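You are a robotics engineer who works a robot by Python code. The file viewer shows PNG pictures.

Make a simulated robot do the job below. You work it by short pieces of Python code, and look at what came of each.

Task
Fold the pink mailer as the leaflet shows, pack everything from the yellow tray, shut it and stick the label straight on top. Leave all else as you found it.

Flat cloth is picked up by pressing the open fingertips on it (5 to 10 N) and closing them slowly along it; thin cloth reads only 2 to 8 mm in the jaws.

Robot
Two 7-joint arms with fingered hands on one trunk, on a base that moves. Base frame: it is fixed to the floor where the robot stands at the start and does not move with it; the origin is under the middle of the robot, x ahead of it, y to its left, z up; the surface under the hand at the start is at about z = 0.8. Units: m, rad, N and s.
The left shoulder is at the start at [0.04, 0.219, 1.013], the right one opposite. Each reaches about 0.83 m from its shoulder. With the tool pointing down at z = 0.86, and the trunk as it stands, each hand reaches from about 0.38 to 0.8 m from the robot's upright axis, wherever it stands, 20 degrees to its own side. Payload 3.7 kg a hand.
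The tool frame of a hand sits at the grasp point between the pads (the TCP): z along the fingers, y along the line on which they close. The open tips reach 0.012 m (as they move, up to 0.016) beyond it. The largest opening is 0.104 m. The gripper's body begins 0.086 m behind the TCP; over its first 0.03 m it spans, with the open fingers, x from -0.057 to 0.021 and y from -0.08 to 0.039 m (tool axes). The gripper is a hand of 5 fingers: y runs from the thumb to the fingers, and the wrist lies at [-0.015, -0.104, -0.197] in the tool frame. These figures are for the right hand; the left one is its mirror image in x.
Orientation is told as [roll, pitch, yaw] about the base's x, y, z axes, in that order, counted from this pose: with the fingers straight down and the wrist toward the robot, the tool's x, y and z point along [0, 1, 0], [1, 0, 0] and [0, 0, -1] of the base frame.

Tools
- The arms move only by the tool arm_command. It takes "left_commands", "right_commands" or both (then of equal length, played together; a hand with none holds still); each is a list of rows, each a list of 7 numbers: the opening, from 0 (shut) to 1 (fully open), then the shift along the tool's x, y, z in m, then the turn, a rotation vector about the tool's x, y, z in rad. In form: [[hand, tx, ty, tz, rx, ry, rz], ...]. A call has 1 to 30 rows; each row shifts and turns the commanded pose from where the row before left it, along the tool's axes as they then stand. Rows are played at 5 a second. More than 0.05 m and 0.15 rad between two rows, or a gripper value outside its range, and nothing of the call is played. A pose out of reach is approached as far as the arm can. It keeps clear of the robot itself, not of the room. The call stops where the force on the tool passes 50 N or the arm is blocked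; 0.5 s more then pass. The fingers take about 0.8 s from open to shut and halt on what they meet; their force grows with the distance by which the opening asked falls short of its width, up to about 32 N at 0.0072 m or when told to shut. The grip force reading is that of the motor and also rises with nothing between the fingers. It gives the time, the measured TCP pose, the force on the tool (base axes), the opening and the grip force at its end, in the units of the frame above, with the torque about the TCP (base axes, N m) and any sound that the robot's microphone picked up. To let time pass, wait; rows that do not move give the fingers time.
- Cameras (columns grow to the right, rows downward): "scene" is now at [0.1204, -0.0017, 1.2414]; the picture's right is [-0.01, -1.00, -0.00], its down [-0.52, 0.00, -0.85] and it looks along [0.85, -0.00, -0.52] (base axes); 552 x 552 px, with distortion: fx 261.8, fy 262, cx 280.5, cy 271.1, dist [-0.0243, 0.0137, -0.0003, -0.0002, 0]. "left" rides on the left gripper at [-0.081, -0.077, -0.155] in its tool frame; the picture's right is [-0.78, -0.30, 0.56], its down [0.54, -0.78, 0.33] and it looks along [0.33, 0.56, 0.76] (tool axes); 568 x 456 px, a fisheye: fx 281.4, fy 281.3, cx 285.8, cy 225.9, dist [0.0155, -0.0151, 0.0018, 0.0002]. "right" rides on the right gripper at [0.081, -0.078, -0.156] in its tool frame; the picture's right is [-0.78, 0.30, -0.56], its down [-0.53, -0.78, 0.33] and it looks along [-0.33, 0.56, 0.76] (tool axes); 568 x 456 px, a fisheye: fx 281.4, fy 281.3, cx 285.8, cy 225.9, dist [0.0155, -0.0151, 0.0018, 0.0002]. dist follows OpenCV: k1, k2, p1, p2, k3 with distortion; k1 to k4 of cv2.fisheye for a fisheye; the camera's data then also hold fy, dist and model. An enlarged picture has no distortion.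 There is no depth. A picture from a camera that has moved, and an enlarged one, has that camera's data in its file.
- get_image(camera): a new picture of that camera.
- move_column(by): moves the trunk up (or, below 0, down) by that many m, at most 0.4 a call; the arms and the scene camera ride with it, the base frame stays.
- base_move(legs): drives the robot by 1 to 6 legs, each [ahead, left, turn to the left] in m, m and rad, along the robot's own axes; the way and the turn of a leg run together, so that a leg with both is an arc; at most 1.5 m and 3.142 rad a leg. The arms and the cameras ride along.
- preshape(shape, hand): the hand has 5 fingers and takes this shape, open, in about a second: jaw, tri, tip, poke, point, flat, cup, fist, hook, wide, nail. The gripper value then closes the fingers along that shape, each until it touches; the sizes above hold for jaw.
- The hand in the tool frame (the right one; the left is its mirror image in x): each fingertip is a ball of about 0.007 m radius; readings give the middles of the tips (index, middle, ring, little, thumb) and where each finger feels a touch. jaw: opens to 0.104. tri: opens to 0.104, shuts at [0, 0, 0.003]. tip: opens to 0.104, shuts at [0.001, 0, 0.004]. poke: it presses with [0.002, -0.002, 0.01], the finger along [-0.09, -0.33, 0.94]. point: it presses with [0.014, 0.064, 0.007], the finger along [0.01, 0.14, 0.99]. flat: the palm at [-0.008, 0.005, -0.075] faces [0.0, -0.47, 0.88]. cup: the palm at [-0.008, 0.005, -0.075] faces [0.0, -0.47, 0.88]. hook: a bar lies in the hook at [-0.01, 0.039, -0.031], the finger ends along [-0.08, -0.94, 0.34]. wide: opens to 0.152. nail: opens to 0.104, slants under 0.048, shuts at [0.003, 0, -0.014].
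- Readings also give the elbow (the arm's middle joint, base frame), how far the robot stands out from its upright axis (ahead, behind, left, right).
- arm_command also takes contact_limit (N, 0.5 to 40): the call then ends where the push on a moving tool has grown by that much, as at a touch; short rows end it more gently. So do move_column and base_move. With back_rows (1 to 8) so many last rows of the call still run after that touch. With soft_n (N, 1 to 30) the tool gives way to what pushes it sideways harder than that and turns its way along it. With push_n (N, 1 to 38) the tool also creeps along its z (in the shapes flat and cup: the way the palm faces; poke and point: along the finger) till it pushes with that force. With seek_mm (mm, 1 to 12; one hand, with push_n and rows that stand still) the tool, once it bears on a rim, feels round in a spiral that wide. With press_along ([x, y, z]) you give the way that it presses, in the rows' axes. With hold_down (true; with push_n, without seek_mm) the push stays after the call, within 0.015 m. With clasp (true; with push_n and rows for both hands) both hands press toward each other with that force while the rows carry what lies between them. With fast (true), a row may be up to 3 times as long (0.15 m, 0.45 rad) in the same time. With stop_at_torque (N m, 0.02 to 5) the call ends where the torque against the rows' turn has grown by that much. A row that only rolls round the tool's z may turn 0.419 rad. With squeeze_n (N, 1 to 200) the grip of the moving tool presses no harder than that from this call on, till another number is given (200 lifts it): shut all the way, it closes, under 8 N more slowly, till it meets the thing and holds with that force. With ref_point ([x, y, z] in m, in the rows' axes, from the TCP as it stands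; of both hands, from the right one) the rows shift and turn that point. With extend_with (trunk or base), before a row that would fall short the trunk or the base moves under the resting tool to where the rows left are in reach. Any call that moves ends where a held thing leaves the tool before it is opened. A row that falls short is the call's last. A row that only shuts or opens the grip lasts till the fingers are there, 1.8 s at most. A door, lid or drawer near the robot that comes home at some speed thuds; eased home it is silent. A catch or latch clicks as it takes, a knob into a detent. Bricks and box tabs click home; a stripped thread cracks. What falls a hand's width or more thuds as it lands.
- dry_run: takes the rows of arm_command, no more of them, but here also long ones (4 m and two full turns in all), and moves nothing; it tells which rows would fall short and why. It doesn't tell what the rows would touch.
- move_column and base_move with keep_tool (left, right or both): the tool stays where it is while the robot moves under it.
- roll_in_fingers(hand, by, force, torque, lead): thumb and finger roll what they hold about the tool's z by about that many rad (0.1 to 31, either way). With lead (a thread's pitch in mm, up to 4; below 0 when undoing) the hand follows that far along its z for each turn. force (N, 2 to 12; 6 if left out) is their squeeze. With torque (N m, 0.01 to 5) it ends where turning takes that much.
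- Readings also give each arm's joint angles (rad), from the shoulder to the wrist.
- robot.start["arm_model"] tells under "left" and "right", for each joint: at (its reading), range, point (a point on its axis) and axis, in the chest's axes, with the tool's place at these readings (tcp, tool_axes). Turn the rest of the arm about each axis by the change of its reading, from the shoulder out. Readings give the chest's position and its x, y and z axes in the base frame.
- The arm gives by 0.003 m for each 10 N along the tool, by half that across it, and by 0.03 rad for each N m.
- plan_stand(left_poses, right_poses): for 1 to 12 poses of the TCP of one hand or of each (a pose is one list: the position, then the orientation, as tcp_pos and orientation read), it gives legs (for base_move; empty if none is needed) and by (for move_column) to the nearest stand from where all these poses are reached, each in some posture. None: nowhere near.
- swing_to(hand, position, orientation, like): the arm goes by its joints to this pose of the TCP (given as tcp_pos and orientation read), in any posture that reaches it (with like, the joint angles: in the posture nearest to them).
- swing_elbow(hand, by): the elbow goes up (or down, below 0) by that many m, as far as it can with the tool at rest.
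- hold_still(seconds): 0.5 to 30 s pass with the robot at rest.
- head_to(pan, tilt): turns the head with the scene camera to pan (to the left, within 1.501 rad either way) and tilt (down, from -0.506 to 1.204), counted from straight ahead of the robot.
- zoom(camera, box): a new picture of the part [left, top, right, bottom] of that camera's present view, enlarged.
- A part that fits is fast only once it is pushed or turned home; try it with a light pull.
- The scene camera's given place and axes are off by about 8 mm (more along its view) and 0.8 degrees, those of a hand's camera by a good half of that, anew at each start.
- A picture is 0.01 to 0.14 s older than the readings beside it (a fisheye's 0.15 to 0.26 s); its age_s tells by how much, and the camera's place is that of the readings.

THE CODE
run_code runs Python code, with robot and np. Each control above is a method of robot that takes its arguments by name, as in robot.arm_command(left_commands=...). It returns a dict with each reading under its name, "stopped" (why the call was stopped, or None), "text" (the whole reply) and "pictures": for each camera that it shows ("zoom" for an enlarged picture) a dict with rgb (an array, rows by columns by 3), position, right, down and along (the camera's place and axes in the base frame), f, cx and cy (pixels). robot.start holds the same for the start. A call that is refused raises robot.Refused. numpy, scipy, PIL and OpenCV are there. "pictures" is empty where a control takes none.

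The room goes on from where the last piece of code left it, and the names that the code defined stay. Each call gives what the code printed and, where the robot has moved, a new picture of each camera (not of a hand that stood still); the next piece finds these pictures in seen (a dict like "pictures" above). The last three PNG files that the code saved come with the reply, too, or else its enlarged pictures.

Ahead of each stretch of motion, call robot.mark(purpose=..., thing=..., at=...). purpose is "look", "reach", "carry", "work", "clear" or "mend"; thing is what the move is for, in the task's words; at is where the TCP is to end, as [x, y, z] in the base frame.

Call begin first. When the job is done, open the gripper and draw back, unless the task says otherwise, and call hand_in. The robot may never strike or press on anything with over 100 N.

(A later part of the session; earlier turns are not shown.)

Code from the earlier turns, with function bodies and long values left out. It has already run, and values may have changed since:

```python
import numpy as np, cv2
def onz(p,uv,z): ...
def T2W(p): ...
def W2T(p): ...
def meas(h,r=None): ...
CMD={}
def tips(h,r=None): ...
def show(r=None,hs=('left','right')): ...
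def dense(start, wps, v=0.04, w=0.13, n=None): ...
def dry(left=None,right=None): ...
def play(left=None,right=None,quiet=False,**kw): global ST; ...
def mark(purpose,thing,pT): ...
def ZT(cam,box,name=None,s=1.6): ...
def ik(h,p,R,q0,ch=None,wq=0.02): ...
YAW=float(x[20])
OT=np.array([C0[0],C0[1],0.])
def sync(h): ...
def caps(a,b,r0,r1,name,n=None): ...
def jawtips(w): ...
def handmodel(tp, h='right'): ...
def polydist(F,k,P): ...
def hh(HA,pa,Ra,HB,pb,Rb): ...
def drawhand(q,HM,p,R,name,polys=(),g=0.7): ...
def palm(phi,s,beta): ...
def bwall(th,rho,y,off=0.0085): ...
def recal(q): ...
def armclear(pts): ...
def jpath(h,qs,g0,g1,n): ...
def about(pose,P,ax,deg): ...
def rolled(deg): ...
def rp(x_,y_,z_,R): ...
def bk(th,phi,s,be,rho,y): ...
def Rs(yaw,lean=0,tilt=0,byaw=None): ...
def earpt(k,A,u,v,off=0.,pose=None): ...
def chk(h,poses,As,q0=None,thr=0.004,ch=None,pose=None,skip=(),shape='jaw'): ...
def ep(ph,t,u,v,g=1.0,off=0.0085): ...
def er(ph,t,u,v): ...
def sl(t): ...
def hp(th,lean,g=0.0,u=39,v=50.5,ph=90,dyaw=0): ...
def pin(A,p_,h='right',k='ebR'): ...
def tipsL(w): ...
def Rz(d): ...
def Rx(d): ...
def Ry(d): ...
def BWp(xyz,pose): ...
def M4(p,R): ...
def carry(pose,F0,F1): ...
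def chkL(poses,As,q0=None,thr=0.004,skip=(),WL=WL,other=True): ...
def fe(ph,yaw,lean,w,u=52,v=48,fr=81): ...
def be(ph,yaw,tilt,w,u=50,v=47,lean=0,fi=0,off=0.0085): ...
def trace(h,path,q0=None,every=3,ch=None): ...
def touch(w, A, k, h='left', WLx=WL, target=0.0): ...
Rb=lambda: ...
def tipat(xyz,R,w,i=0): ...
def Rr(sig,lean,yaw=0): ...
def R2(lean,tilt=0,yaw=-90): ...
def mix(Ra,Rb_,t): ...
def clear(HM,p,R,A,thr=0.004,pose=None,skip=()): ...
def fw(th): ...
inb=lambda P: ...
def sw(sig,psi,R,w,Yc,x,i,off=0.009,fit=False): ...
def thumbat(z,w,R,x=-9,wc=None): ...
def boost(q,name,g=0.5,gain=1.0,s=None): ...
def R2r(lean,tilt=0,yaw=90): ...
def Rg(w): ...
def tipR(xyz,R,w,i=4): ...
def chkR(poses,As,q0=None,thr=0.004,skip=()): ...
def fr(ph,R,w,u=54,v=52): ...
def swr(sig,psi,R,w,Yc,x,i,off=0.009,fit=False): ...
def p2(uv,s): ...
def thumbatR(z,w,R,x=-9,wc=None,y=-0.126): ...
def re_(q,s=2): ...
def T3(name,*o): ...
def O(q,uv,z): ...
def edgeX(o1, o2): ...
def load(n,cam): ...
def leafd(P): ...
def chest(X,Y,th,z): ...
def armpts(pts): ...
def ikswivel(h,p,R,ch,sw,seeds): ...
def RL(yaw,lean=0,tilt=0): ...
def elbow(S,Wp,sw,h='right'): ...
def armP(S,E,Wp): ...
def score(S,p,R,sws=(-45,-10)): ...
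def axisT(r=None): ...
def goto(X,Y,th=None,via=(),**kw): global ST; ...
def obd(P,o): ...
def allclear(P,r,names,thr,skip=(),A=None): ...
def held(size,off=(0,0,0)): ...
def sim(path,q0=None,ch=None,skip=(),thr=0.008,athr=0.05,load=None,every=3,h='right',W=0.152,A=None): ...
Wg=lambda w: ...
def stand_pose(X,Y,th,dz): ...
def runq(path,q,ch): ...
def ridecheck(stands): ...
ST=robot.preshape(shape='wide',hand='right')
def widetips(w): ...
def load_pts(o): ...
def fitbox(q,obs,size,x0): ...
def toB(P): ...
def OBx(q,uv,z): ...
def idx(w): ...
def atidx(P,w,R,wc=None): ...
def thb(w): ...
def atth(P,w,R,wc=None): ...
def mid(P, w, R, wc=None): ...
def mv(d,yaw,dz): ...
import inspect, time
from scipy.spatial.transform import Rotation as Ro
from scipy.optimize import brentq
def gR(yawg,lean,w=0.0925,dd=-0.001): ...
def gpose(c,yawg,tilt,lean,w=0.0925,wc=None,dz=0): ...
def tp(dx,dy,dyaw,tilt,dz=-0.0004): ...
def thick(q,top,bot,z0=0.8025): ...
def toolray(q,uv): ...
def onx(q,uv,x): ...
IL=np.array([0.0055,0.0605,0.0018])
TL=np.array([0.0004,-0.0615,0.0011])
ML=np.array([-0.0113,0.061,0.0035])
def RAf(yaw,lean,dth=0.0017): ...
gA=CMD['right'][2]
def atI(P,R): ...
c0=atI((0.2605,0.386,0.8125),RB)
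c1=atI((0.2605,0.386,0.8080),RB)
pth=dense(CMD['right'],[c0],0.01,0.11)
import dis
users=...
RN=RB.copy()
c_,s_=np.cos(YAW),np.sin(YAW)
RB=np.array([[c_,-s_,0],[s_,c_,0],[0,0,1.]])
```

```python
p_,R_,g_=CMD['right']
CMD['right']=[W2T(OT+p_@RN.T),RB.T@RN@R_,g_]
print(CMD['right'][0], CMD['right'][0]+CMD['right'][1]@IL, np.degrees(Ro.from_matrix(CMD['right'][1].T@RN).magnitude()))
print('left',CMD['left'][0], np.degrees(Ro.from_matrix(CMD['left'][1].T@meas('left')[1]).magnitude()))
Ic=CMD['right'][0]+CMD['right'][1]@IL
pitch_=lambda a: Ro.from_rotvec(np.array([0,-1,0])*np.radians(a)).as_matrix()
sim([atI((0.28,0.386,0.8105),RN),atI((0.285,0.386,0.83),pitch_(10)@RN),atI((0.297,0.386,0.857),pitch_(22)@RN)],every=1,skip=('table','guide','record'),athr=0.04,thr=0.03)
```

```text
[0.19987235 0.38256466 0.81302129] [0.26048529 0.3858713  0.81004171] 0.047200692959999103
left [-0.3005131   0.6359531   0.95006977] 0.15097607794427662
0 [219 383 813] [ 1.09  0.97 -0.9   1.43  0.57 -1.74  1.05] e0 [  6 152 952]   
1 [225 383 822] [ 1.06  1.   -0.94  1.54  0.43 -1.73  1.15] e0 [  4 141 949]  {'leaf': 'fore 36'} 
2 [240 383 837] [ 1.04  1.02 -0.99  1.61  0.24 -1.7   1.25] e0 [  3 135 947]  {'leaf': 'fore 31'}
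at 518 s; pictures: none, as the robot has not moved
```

```python
d0=atI((0.263,0.386,0.8108),RN); d1=atI((0.2765,0.386,0.8108),RN)
mark('work','user guide',d1[0])
r=play(None,[d0]+dense(d0,[d1],0.0035,0.1),contact_limit=3)
print(tips('right')); print(ST['right_fingertips']); print(CMD['right'][0]+CMD['right'][1]@IL)
qr=ZT('right',[200,80,400,280],'t1.png',1.6)
qs=ZT('scene',[195,210,275,290],'t0.png',1.6)
```

```text
t 519.2 stopped None
right pos [217.  382.5 813.7] ypr [ -1.4   0.  -14.3] F [-0.   1.   0.8] Tq [-0.01  0.03 -0.02] w 0.107 ff 0.1 elb [  6. 151. 953.] q [1.093, 0.972, -0.899, 1.449, 0.569, -1.763, 1.054]
  | right joints allow a turn about the tool's z of: [1.396, -2.094]
[[0.27757541 0.38587653 0.81060012]
 [0.27647586 0.36951306 0.81311564]
 [0.27751886 0.35486718 0.82137219]
 [0.27525121 0.34392412 0.84346307]
 [0.15549534 0.38408416 0.81253535]]
[[0.0055, 0.0605, 0.0018], [-0.011, 0.0598, 0.0034], [-0.0272, 0.0612, -0.001], [-0.0433, 0.0592, -0.0197], [0.0004, -0.0615, 0.0011]]
[0.2765 0.386  0.8108]
at 519 s; pictures: scene, right, t1.png, t0.png
```

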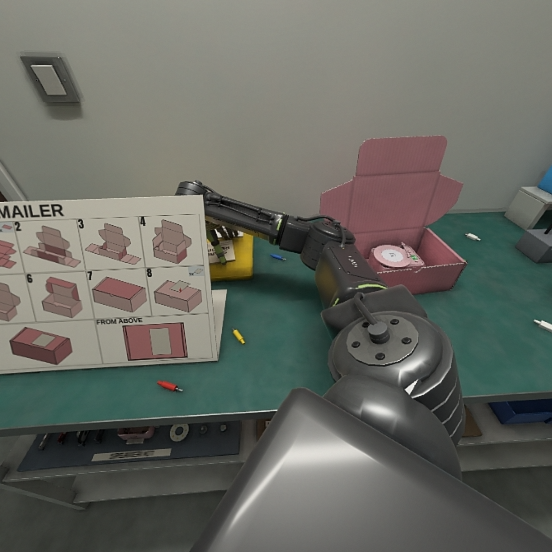

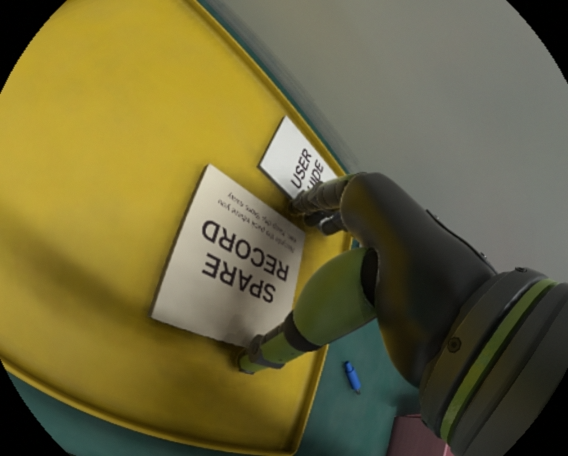

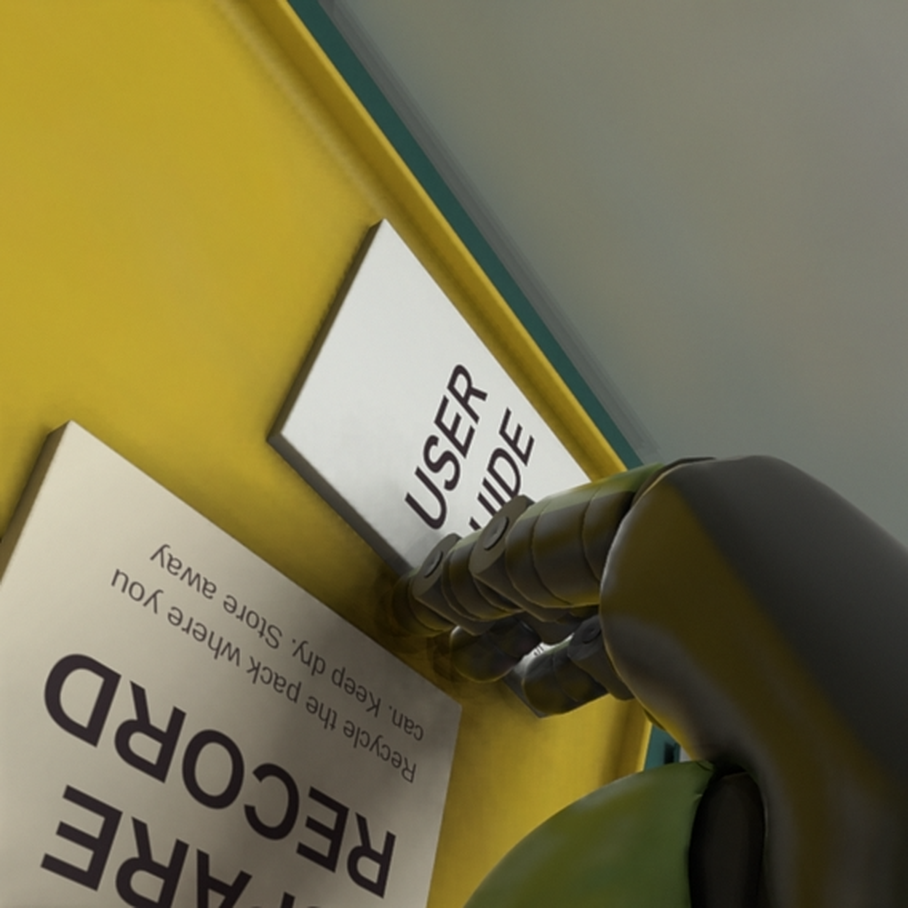

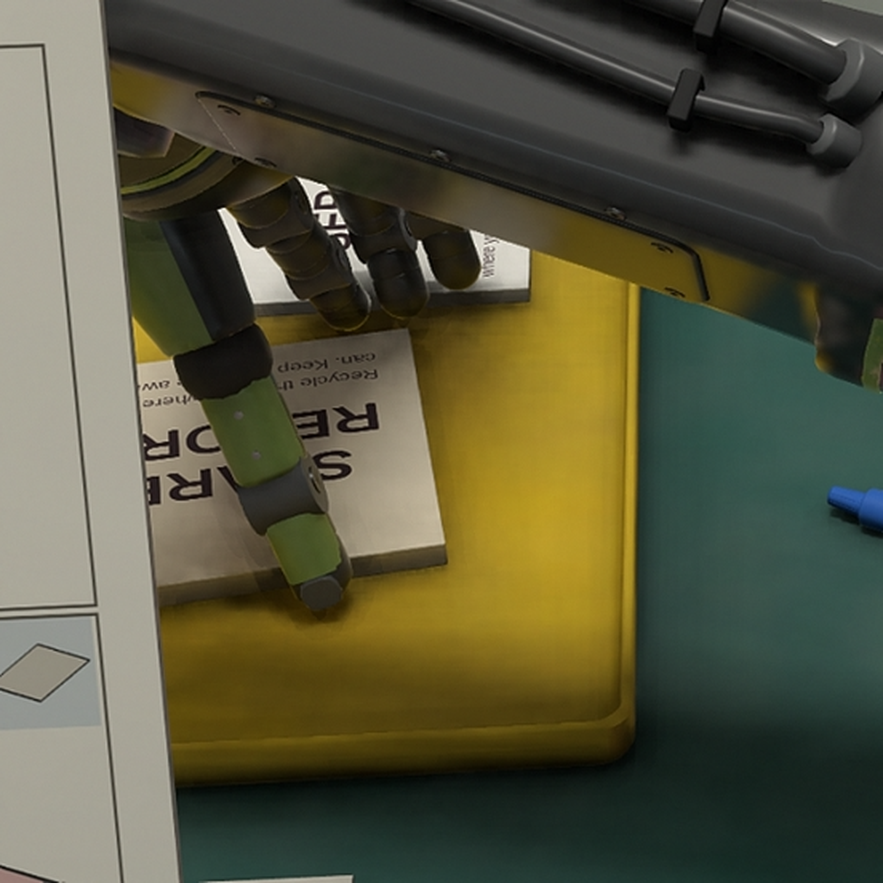

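```python
print('guide',O(qr,(280,433),0.807),O(qr,(385,219),0.807),O(qr,(585,472),0.807),O(qs,(529,290),0.807),O(qs,(256,304),0.807))
print('rec',O(qr,(71,421),0.809),O(qr,(461,710),0.809),O(qs,(409,329),0.809),O(qs,(445,544),0.809))
zz=ZT('right',[265,105,315,155],'t1.png',1.6)
```

```text
guide [282.9 432.3 807. ] [352.8 432.5 807. ] [354.3 348.7 807. ] [280.5 335.2 807. ] [280.7 410.4 807. ]
rec [250.  465.9 809. ] [263.1 368.6 809. ] [261.3 367.1 809. ] [165.2 353.4 809. ]
at 519 s; pictures: t1.png
```

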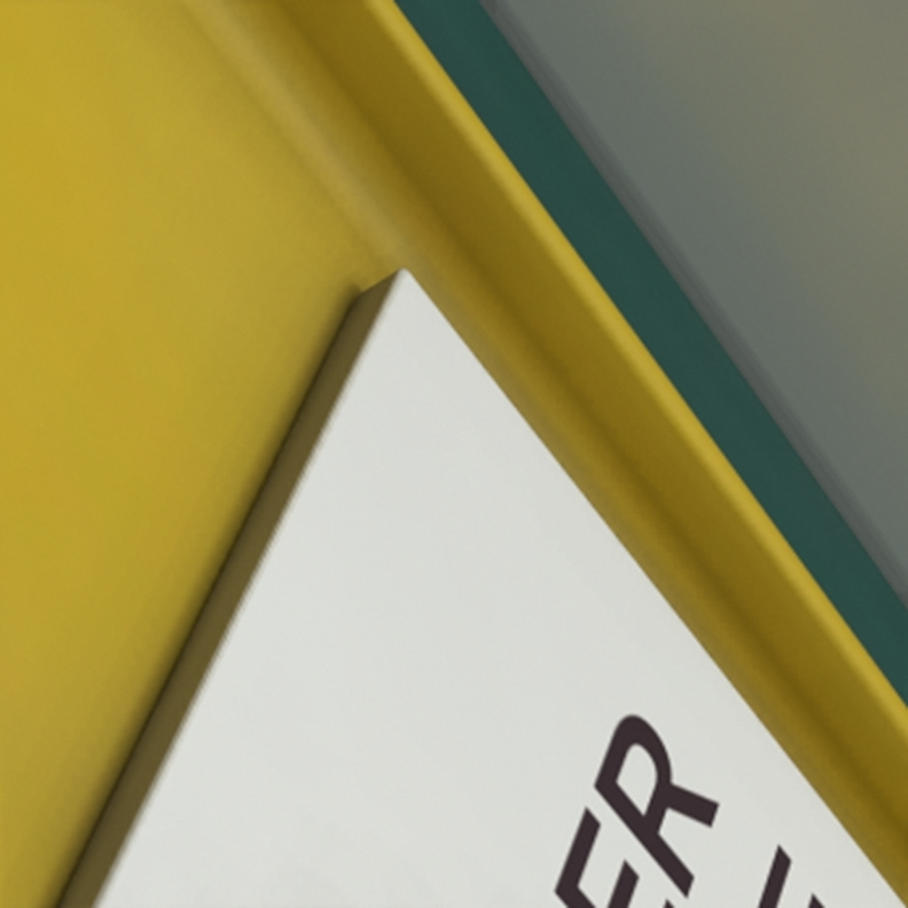

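```python
print('foot',O(zz,(520,365),0.8025),O(zz,(520,365),0.805),'top',O(zz,(600,290),0.813),O(zz,(600,290),0.815))
d2=atI((0.2915,0.386,0.8109),RN)
r=play(None,dense(CMD['right'],[d2],0.002,0.1),contact_limit=1.5)
print(tips('right')); print(ST['right_fingertips']); print(CMD['right'][0]+CMD['right'][1]@IL)
zz=ZT('right',[265,105,315,155],'t1.png',1.6)
qs=ZT('scene',[195,210,275,290],'t0.png',1.6)
```

```text
foot [364.  417.9 802.5] [360.2 419.3 805. ] top [362.3 420.4 813. ] [359.  421.6 815. ]
t 521.1 stopped stopped in row 7 (right hand): the force on the tool changed by as much as was asked; the commanded pose now lies on the row's line, as far along as the tool got
right pos [224.6 382.8 815. ] ypr [ -1.4  -0.1 -14.3] F [-1.8  0.3  0. ] Tq [-0.01 -0.03  0.04] w 0.1069 ff 0.1 elb [  7. 155. 950.] q [1.1, 0.965, -0.897, 1.414, 0.562, -1.742, 1.035]
  | right_touch: [[0.005, 0.065, 0.0056], -, -, -, -]
  | right joints allow a turn about the tool's z of: [1.222, -1.92]
  | stopped in row 7 (right hand): the force on the tool changed by as much as was asked; the commanded pose now lies on the row's line, as far along as the tool got
[[0.28368569 0.3868492  0.81196718]
 [0.28406578 0.3698433  0.81453524]
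 [0.28509226 0.35519783 0.82279457]
 [0.28278045 0.34425584 0.84488141]
 [0.16308666 0.38441437 0.81371235]]
[[0.0061, 0.059, 0.0017], [-0.011, 0.0598, 0.0034], [-0.0272, 0.0612, -0.001], [-0.0433, 0.0592, -0.0197], [0.0004, -0.0615, 0.0011]]
[0.28548268 0.38577048 0.81083985]
at 521 s; pictures: scene, right, t1.png, t0.png
```

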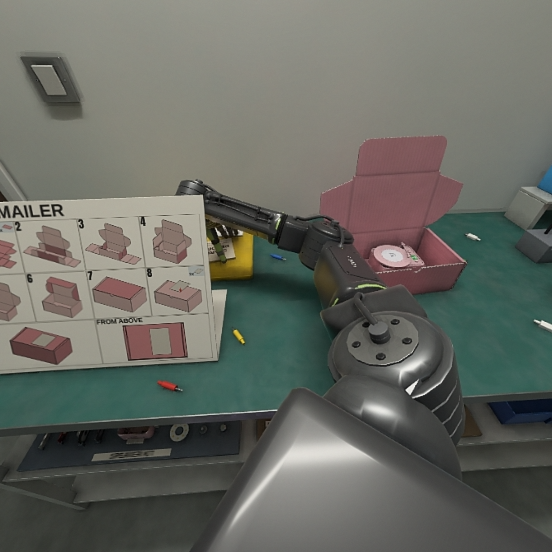

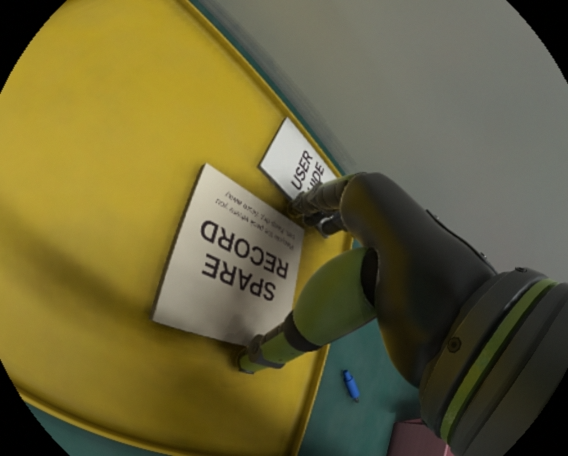

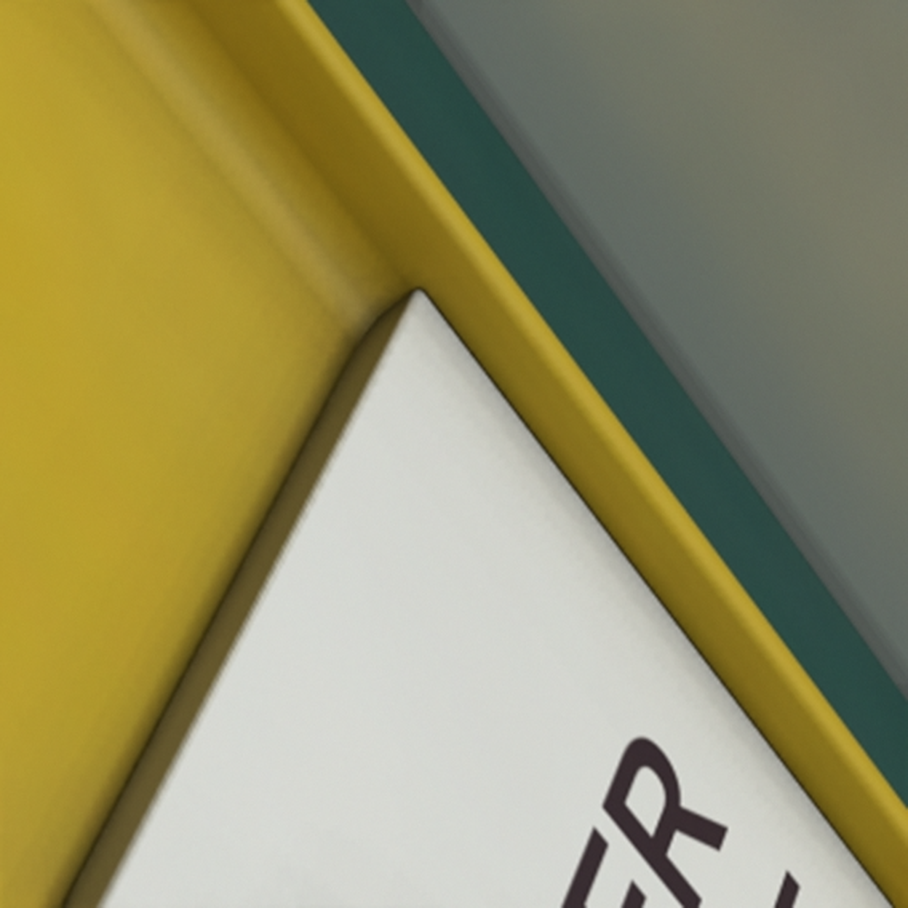

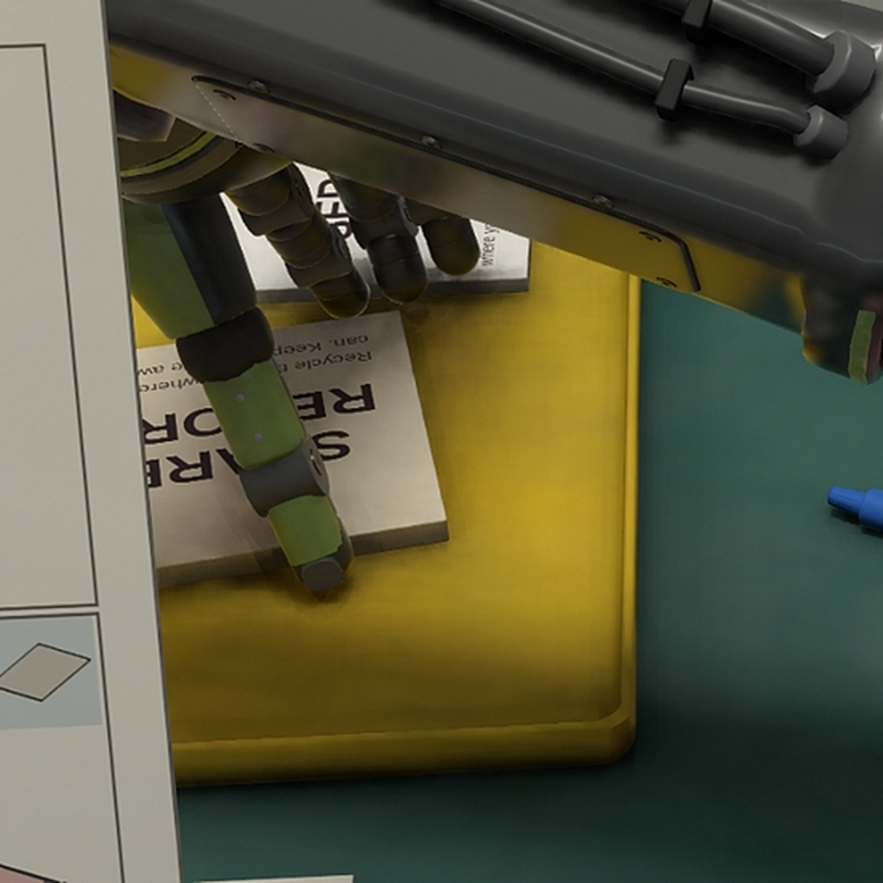

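```python
qr=ZT('right',[200,80,400,280],'t1.png',1.6)
zi=ZT('right',[270,178,330,238],'t2.png',1.6)
print('scene guide',O(qs,(527,279),0.807),'rec',O(qs,(401,311),0.809),O(qs,(447,520),0.809))
print('far corner',O(zz,(420,289),0.807))
```

```text
scene guide [286.5 336.  807. ] rec [270.7 369.9 809. ] [175.1 353.4 809. ]
far corner [360.7 431.3 807. ]
at 521 s; pictures: t1.png, t2.png
```

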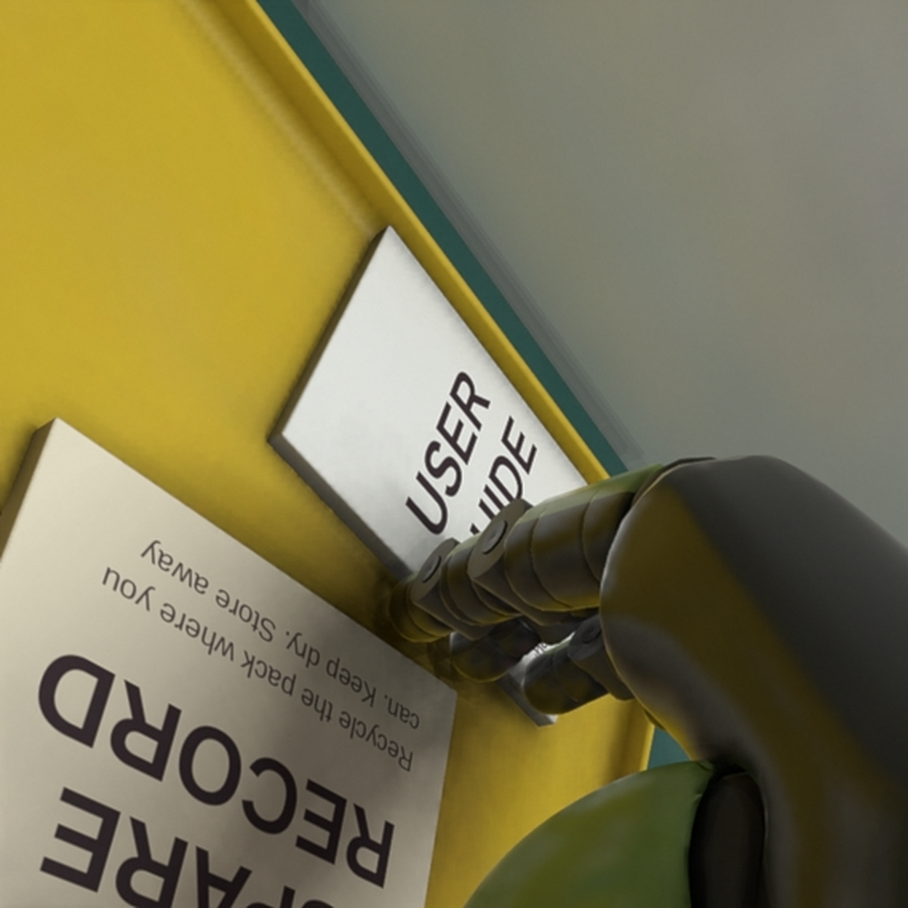

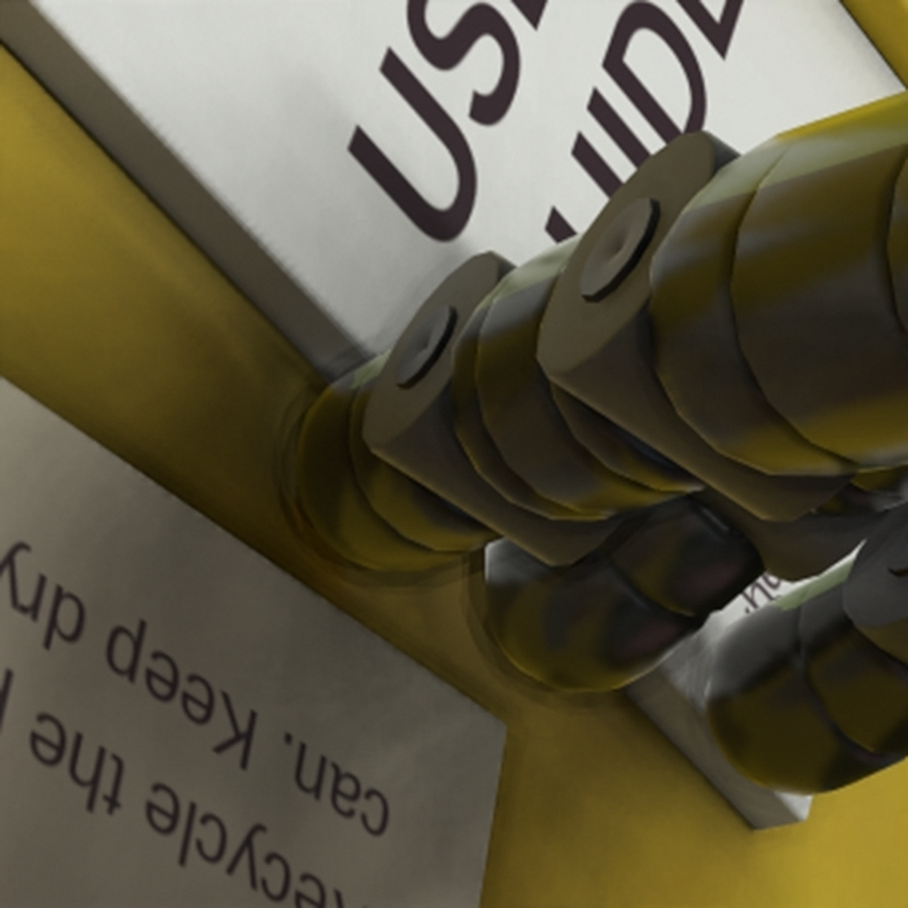

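```python
zs=ZT('scene',[220,227,242,249],'t0.png',1.6)
import glob
print(sorted(glob.glob('*.png'))[-5:], len(glob.glob('*.png')))
```

```text
['t1.png', 't2.png', 'z1.png', 'z2.png', 'z3.png'] 12
at 521 s; pictures: t0.png
```

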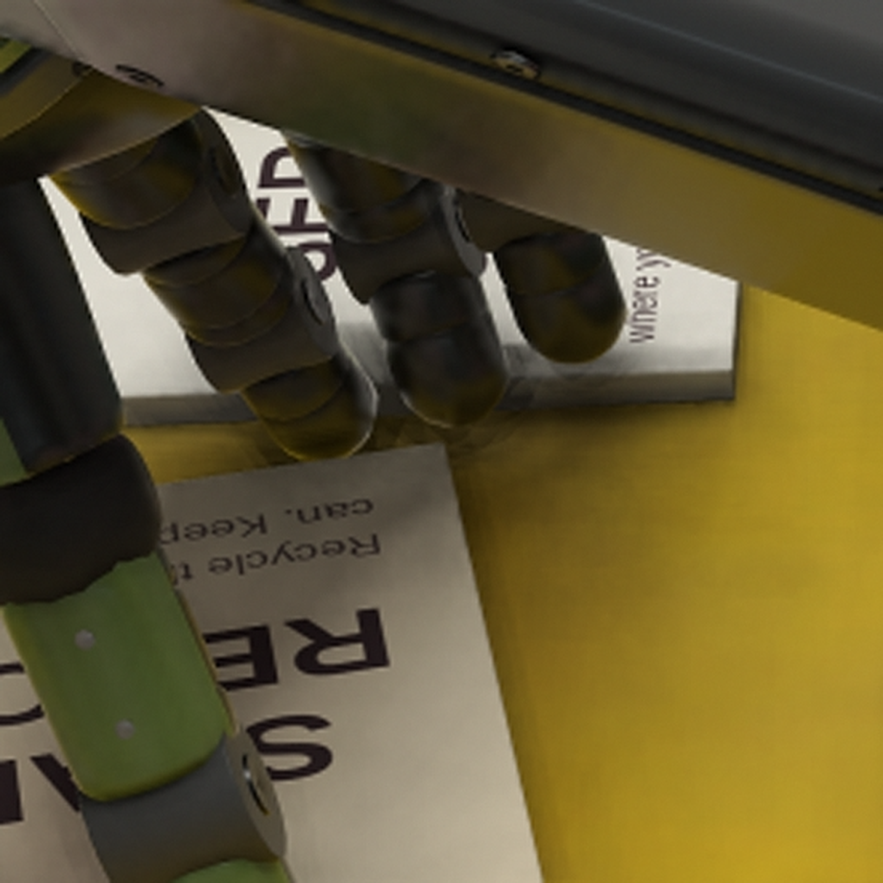

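```python
RN2=RAf(-1.5,17)
print('mid nail depth',[(a,(pitch_(a)@RN2@(ML+np.array([.0046,.0031,.008])-IL)*1000).round(1)[2]) for a in (0,-11)])
e0=atI((0.2805,0.386,0.8115),pitch_(-3)@RAf(-1.5,15)); e1=atI((0.2785,0.386,0.8112),pitch_(-11)@RN2); e2=atI((0.2785,0.386,0.8095),pitch_(-11)@RN2)
pth=[e0]+dense(e0,[e1],0.01,0.08)
sim(pth+[e2],every=1,skip=('table','guide','record'),athr=0.03,thr=0.01)
d_=dry(None,pth+[e2]); print(d_)
```

```text
mid nail depth [(0, np.float64(-5.7)), (-11, np.float64(-6.2))]
0 [220 383 818] [ 1.12  0.94 -0.89  1.37  0.59 -1.77  0.99] e0 [  6 161 955]   
1 [220 383 822] [ 1.16  0.92 -0.89  1.29  0.63 -1.79  0.92] e0 [  8 172 959]   
2 [220 383 826] [ 1.2   0.88 -0.89  1.2   0.65 -1.82  0.85] e0 [  8 184 964]   
3 [220 383 824] [ 1.2   0.88 -0.89  1.2   0.65 -1.82  0.86] e0 [  8 184 964]   
every row is in reach
right fingertips at the last pose, as now bent (base frame): [[1.026, 0.173, 0.809], [1.022, 0.157, 0.813], [1.02, 0.142, 0.822], [1.019, 0.133, 0.844], [0.914, 0.208, 0.834]]
at 521 s; pictures: scene
```

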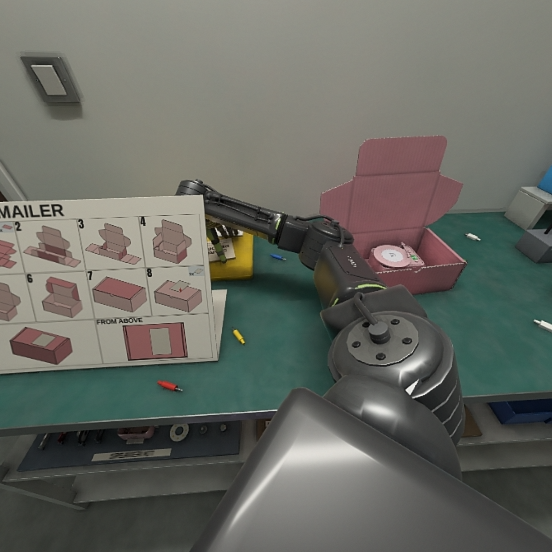

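```python
RE_=pitch_(-11)@RN2
e0=atI((0.2812,0.386,0.8115),pitch_(-3)@RAf(-1.5,15)); e1=atI((0.2795,0.386,0.8118),RE_); e2=atI((0.2795,0.386,0.8088),RE_)
mark('work','user guide',e1[0])
r=play(None,[e0]+dense(e0,[e1],0.01,0.08),quiet=True)
print(tips('right')[0], ST.get('right_touch'))
r=play(None,dense(e1,[e2],0.001,0.1),contact_limit=1.2)
Ic=CMD['right'][0]+CMD['right'][1]@IL
print(tips('right')[0],Ic)
e3=atI((0.2855,0.386,Ic[2]),RE_)
r=play(None,dense(CMD['right'],[e3],0.002,0.1))
print(tips('right')); print(ST['right_fingertips']); print(CMD['right'][0]+CMD['right'][1]@IL)
zi=ZT('right',[270,178,330,238],'t2.png',1.6)
```

```text
[0.27934654 0.38796414 0.81272633] None
t 523.4 stopped stopped in row 3 (right hand): the force on the tool changed by as much as was asked; the commanded pose now lies on the row's line, as far along as the tool got
right pos [220.  382.5 825.5] ypr [ -1.5  10.7 -17.2] F [0.3 0.1 1.2] Tq [ 0.05 -0.06 -0.01] w 0.1071 ff 0.1 elb [  9. 178. 964.] q [1.199, 0.887, -0.885, 1.218, 0.653, -1.827, 0.857]
  | right_touch: [[0.0101, 0.0667, 0.0065], -, -, -, -]
  | right joints allow a turn about the tool's z of: [1.047, -1.571]
  | stopped in row 3 (right hand): the force on the tool changed by as much as was asked; the commanded pose now lies on the row's line, as far along as the tool got
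[0.2793787  0.38641382 0.81105793] [0.27946254 0.38581862 0.81071084]
t 524.7 stopped None
right pos [226.9 383.7 825.4] ypr [ -1.4  10.7 -17.4] F [-2.6 -0.   1.8] Tq [-0.02 -0.06  0.01] w 0.1064 ff 0.0 elb [ 10. 188. 966.] q [1.211, 0.876, -0.887, 1.176, 0.644, -1.81, 0.836]
  | right_touch: [[0.0074, 0.0644, 0.0049], [-0.0068, 0.0648, 0.0068], -, -, -]
  | right joints allow a turn about the tool's z of: [1.047, -1.571]
[[0.2830806  0.38677323 0.8098512 ]
 [0.28536749 0.37074358 0.81431893]
 [0.2880764  0.35652413 0.82293457]
 [0.29008313 0.34668547 0.84556361]
 [0.16627565 0.38522033 0.83568473]]
[[0.0057, 0.058, 0.0033], [-0.011, 0.0598, 0.0034], [-0.0272, 0.0612, -0.001], [-0.0433, 0.0592, -0.0197], [0.0004, -0.0615, 0.0011]]
[0.2855     0.386      0.81071084]
at 525 s; pictures: scene, right, t2.png
```

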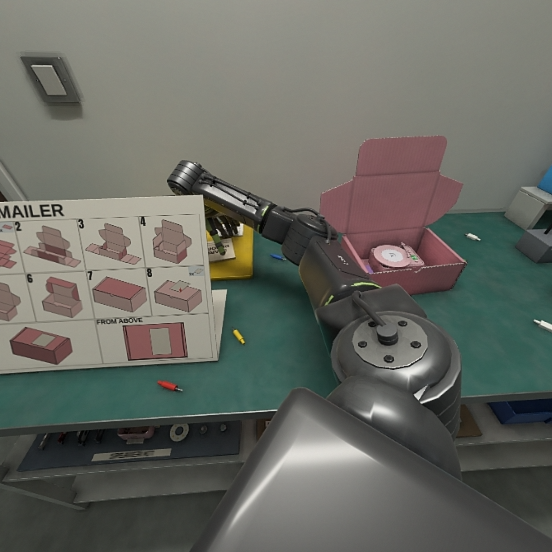

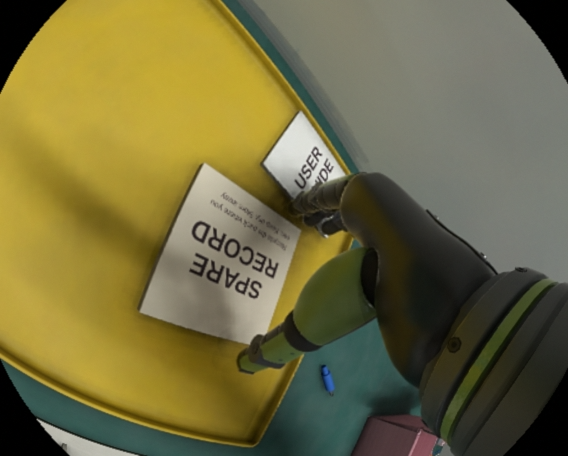

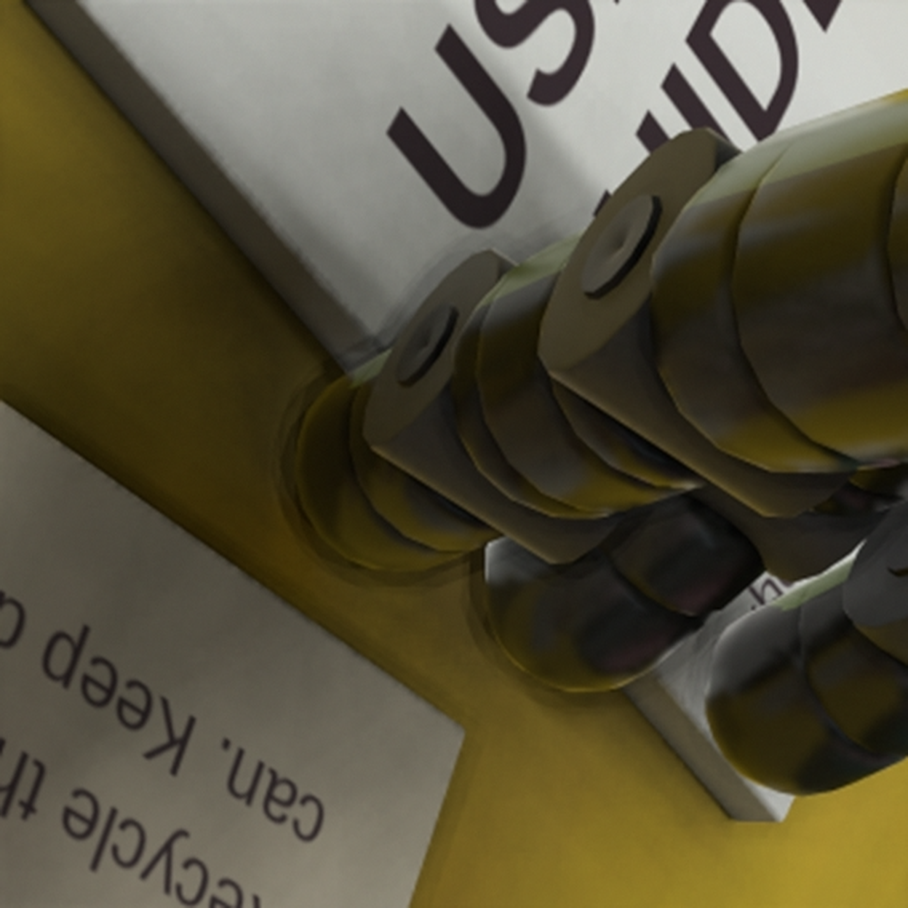

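```python
NL=IL+np.array([0.0046,0.0062,0.0047]); FLR=0.8040
def npose(N,zth,yaw,lean):
    N=np.array(N); t=brentq(lambda t:(N+RL(yaw,lean,t)@(TL-NL))[2]-zth,-30,45); R_=RL(yaw,lean,t)
    return [N-R_@NL,R_,gA]
print('nail cmd now',CMD['right'][0]+CMD['right'][1]@NL,'nail meas',meas('right')[0]+meas('right')[1]@(NL+np.array([0.0002,-0.0025,0.0015])))
XN0=0.2925; YN=0.3893; A0=0.003; LGD=0.070; TG=0.0045
def arc(th,extra=0):
    s,c=np.sin(np.radians(th)),np.cos(np.radians(th))
    return (XN0+LGD*(1-c)-TG*s+A0*s+extra, YN, FLR+LGD*s+A0*c)
f=[npose((0.2912,YN,0.8048),0.825,-1.5,17),npose((0.2917,YN,0.8060),0.8175,-1.5,16.5),npose((0.2921,YN,0.8068),0.8132,-2,16),npose(arc(0),0.813,-6.5,15),
   npose(arc(2.5,0.0003),0.813,-6.5,15),npose(arc(5.5,0.0005),0.813,-6,15),npose(arc(9,0.0007),0.813,-5.5,15)]
for w_ in f: print(((w_[0]+w_[1]@IL)*1000).round(1),((w_[0]+w_[1]@TL)*1000).round(1))
sim(f+[npose(arc(25,0.002),0.813,-3,15),npose(arc(40,0.003),0.813,-1.5,14)],every=2,skip=('table','guide','record'),athr=0.035,thr=0.01)
mark('work','user guide',f[-1][0])
r=play(None,f)
print(tips('right')); print(ST['right_fingertips'])
qr=ZT('right',[200,80,400,280],'t1.png',1.6)
qs=ZT('scene',[195,210,275,290],'t0.png',1.6)
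```

```text
nail cmd now [0.29057031 0.3888682  0.80380031] nail meas [0.28815477 0.38963833 0.80294221]
[285.4 386.6 811.2] [164.1 388.7 825. ]
[285.6 386.4 812. ] [163.6 385.9 817.5]
[285.7 386.4 812.5] [163.6 385.5 813.2]
[285.9 386.8 812.6] [164.1 395.4 813. ]
[286.1 386.8 815.5] [164.3 394.6 813. ]
[286.4 386.7 819. ] [164.5 392.5 813. ]
[286.9 386.6 823. ] [165.2 390.3 813. ]
0 [225 385 820] [ 1.17  0.89 -0.9   1.25  0.59 -1.8   0.93] e0 [  7 181 958]   
2 [225 383 815] [ 1.11  0.94 -0.91  1.38  0.53 -1.76  1.02] e0 [  6 162 952]   
4 [225 388 816] [ 1.12  0.91 -0.92  1.36  0.5  -1.79  1.09] e0 [  5 171 950]   
6 [226 386 820] [ 1.1   0.94 -0.93  1.43  0.46 -1.77  1.1 ] e0 [  5 161 950]   
8 [246 377 836] [ 1.02  1.07 -0.98  1.63  0.28 -1.61  1.18] e0 [  2 120 952]   
t 526.6 stopped None
right pos [226.6 385.2 820.6] ypr [ -4.   -5.7 -15.1] F [-0.3 -0.3  0. ] Tq [-0.    0.03  0.  ] w 0.106 ff 0.0 elb [  4. 162. 949.] q [1.098, 0.944, -0.918, 1.443, 0.457, -1.778, 1.105]
  | right joints allow a turn about the tool's z of: [1.222, -2.094]
[[0.28726366 0.38598599 0.82320296]
 [0.28519967 0.36950709 0.82616028]
 [0.28472596 0.35501393 0.83473256]
 [0.27977475 0.34467405 0.85667503]
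 [0.16569608 0.38956801 0.8132998 ]]
[[0.0058, 0.0604, 0.002], [-0.011, 0.0598, 0.0034], [-0.0272, 0.0612, -0.001], [-0.0433, 0.0592, -0.0197], [0.0004, -0.0615, 0.0011]]
at 527 s; pictures: scene, right, t1.png, t0.png
```

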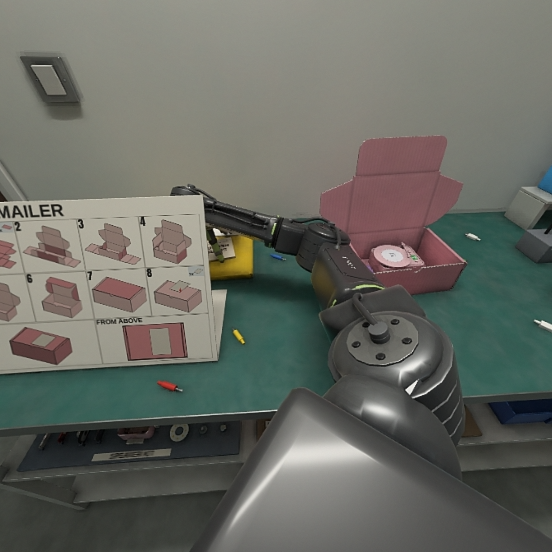

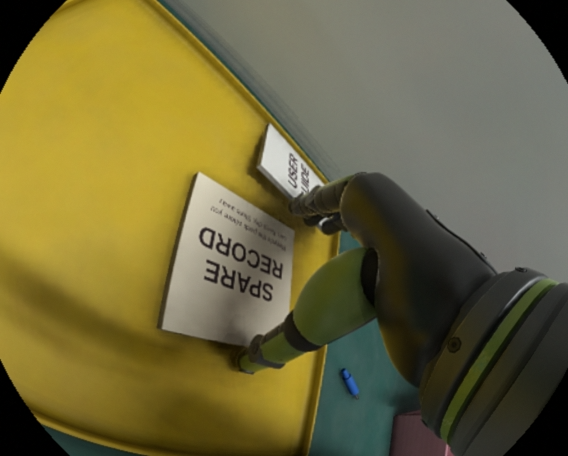

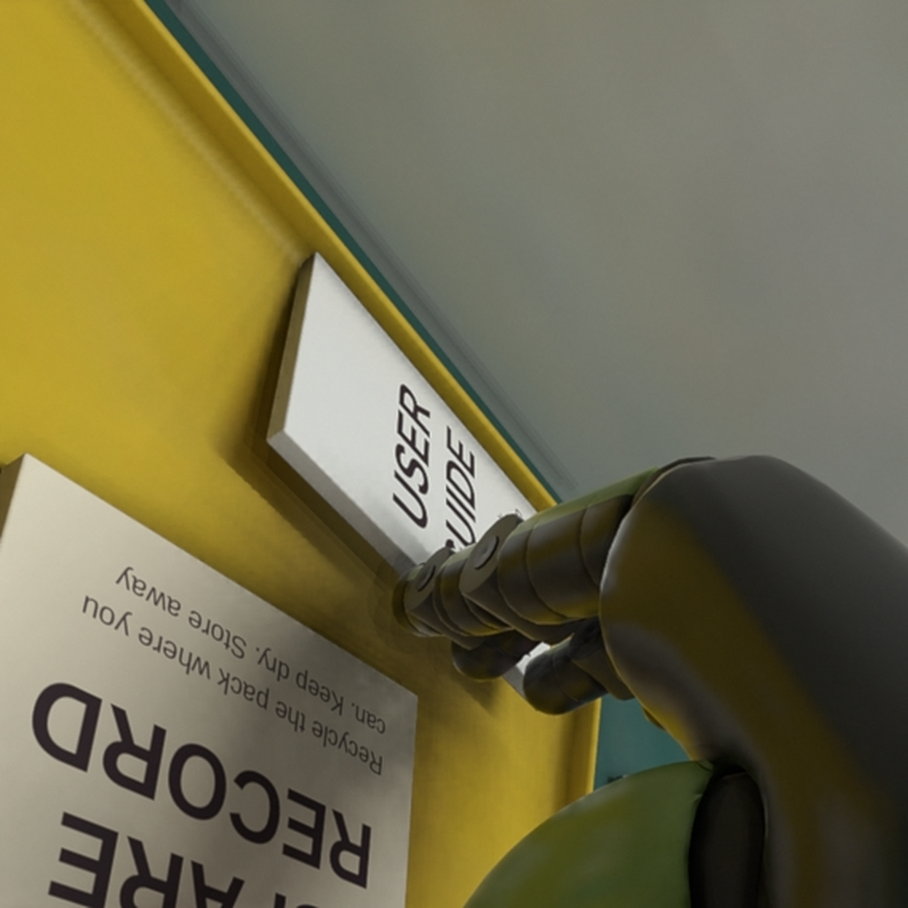

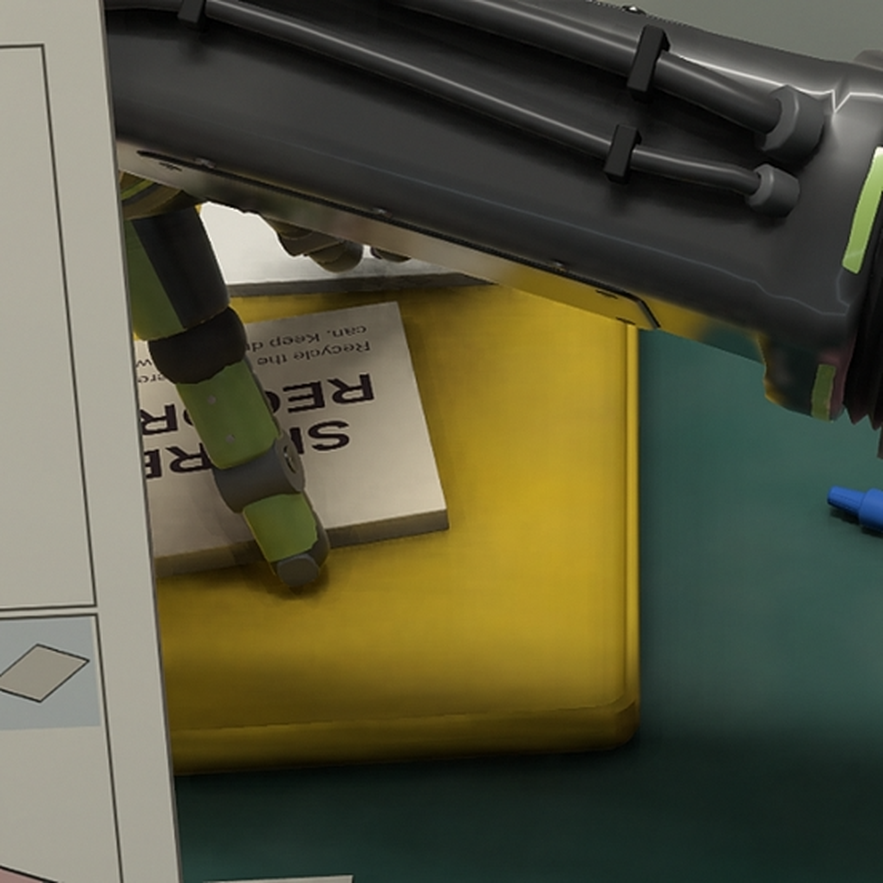

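```python
print('old', O(qr,(316,253),0.807), [O(qr,(281,432),z) for z in (0.807,0.812,0.818)], qr['age_s'])
print('scene', O(qs,(230,283),0.807),O(qs,(470,274),0.807),'rec',O(qs,(396,302),0.809),O(qs,(448,510),0.809),'rim',O(qs,(634,702),0.815))
qr2=ZT('right',[200,80,400,280],'t1.png',1.6)
qs2=ZT('scene',[215,222,255,262],'t0.png',1.6)
```

```text
old [362.5 431.2 807. ] [array([308.7, 424.3, 807. ]), array([302.6, 427.5, 812. ]), array([295.3, 431.4, 818. ])] 0.188
scene [292.3 418.5 807. ] [290.4 351.8 807. ] rec [275.1 371.3 809. ] [179.1 353.1 809. ] rim [ 94.8 306.8 815. ]
at 527 s; pictures: t1.png, t0.png
```

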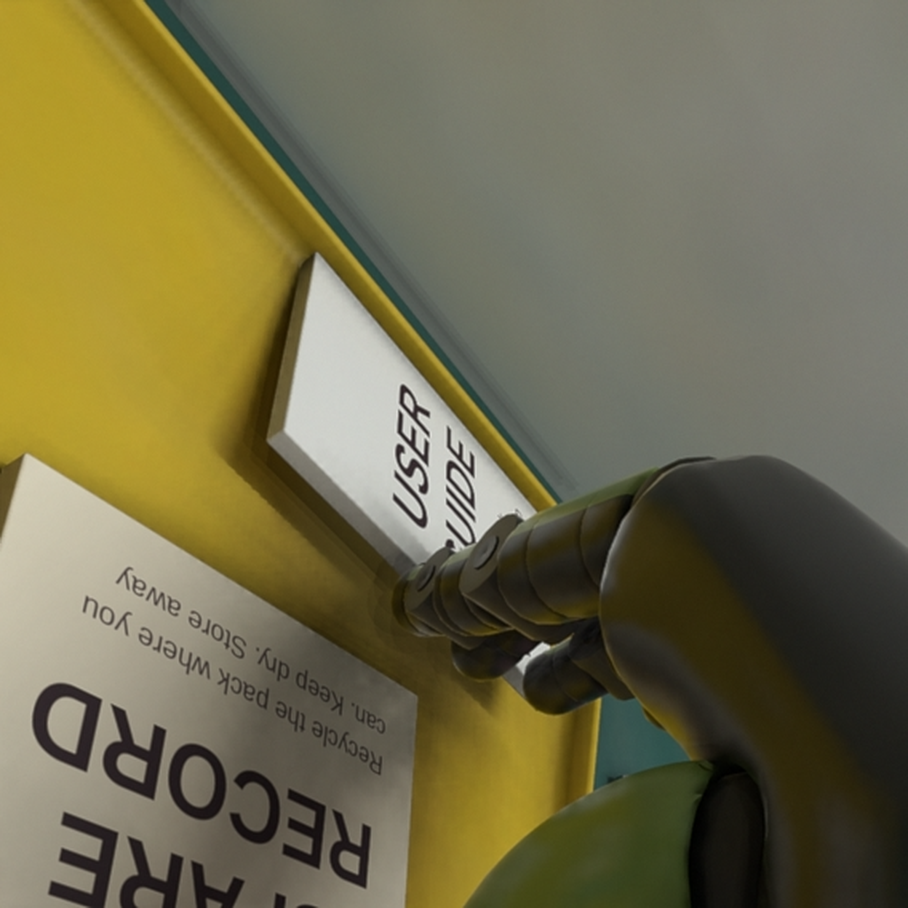

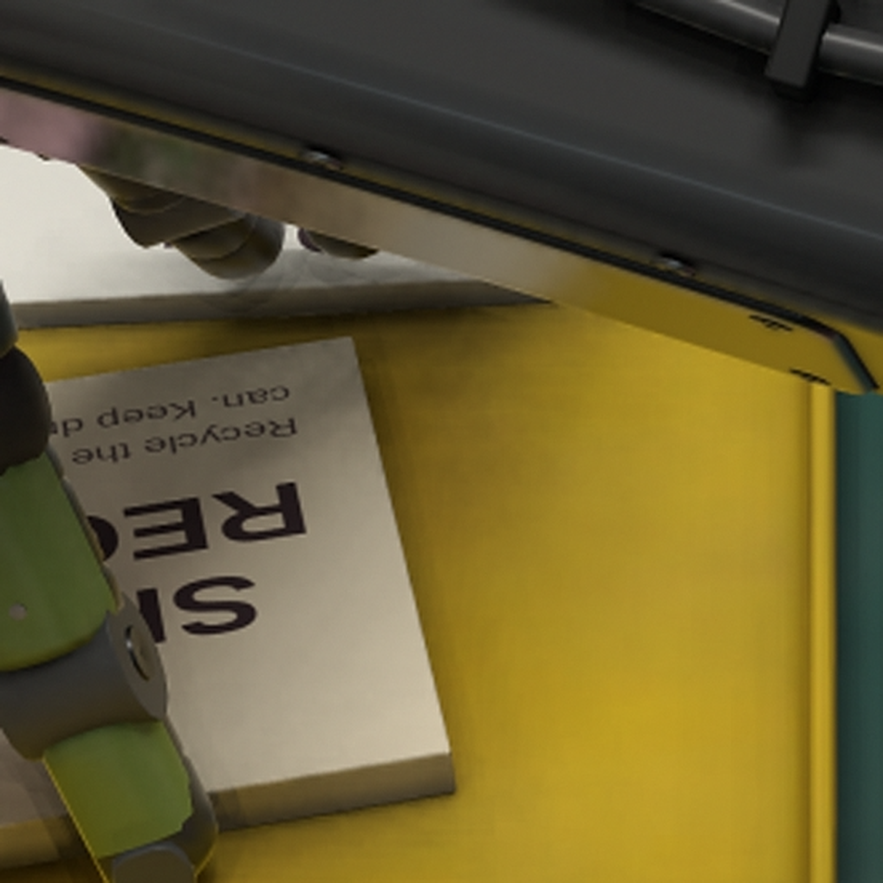

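```python
r=robot.hold_still(seconds=0.5); ST=r; show()
print(ST['right_fingertips'])
qr3=ZT('right',[200,80,400,280],'t1.png',1.6)
qs3=ZT('scene',[215,222,255,262],'t0.png',1.6)
```

```text
t 527.1 stopped None
left pos [-298.8  636.3  948.7] ypr [-45.9 -20.1  26.9] F [-0.1  0.3  0.7] Tq [ 0.01 -0.03  0.04] w 0.0201 ff 0.1 elb [-757.  734. 1071.] q [1.836, 1.072, -1.67, 2.166, -1.054, 0.553, 2.258]
right pos [226.4 385.5 820.8] ypr [ -4.   -5.6 -15. ] F [0.2 0.3 0.6] Tq [-0.03  0.02  0.01] w 0.106 ff 0.1 elb [  5. 160. 949.] q [1.098, 0.942, -0.918, 1.443, 0.459, -1.78, 1.103]
  | left_mean force: [-0.07, 0.06, -0.22]
  | right_mean force: [0.14, 0.06, -0.43]
[[0.0062, 0.0584, 0.003], [-0.011, 0.0598, 0.0034], [-0.0272, 0.0612, -0.001], [-0.0433, 0.0592, -0.0197], [0.0004, -0.0615, 0.0011]]
at 527 s; pictures: scene, t1.png, t0.png
```

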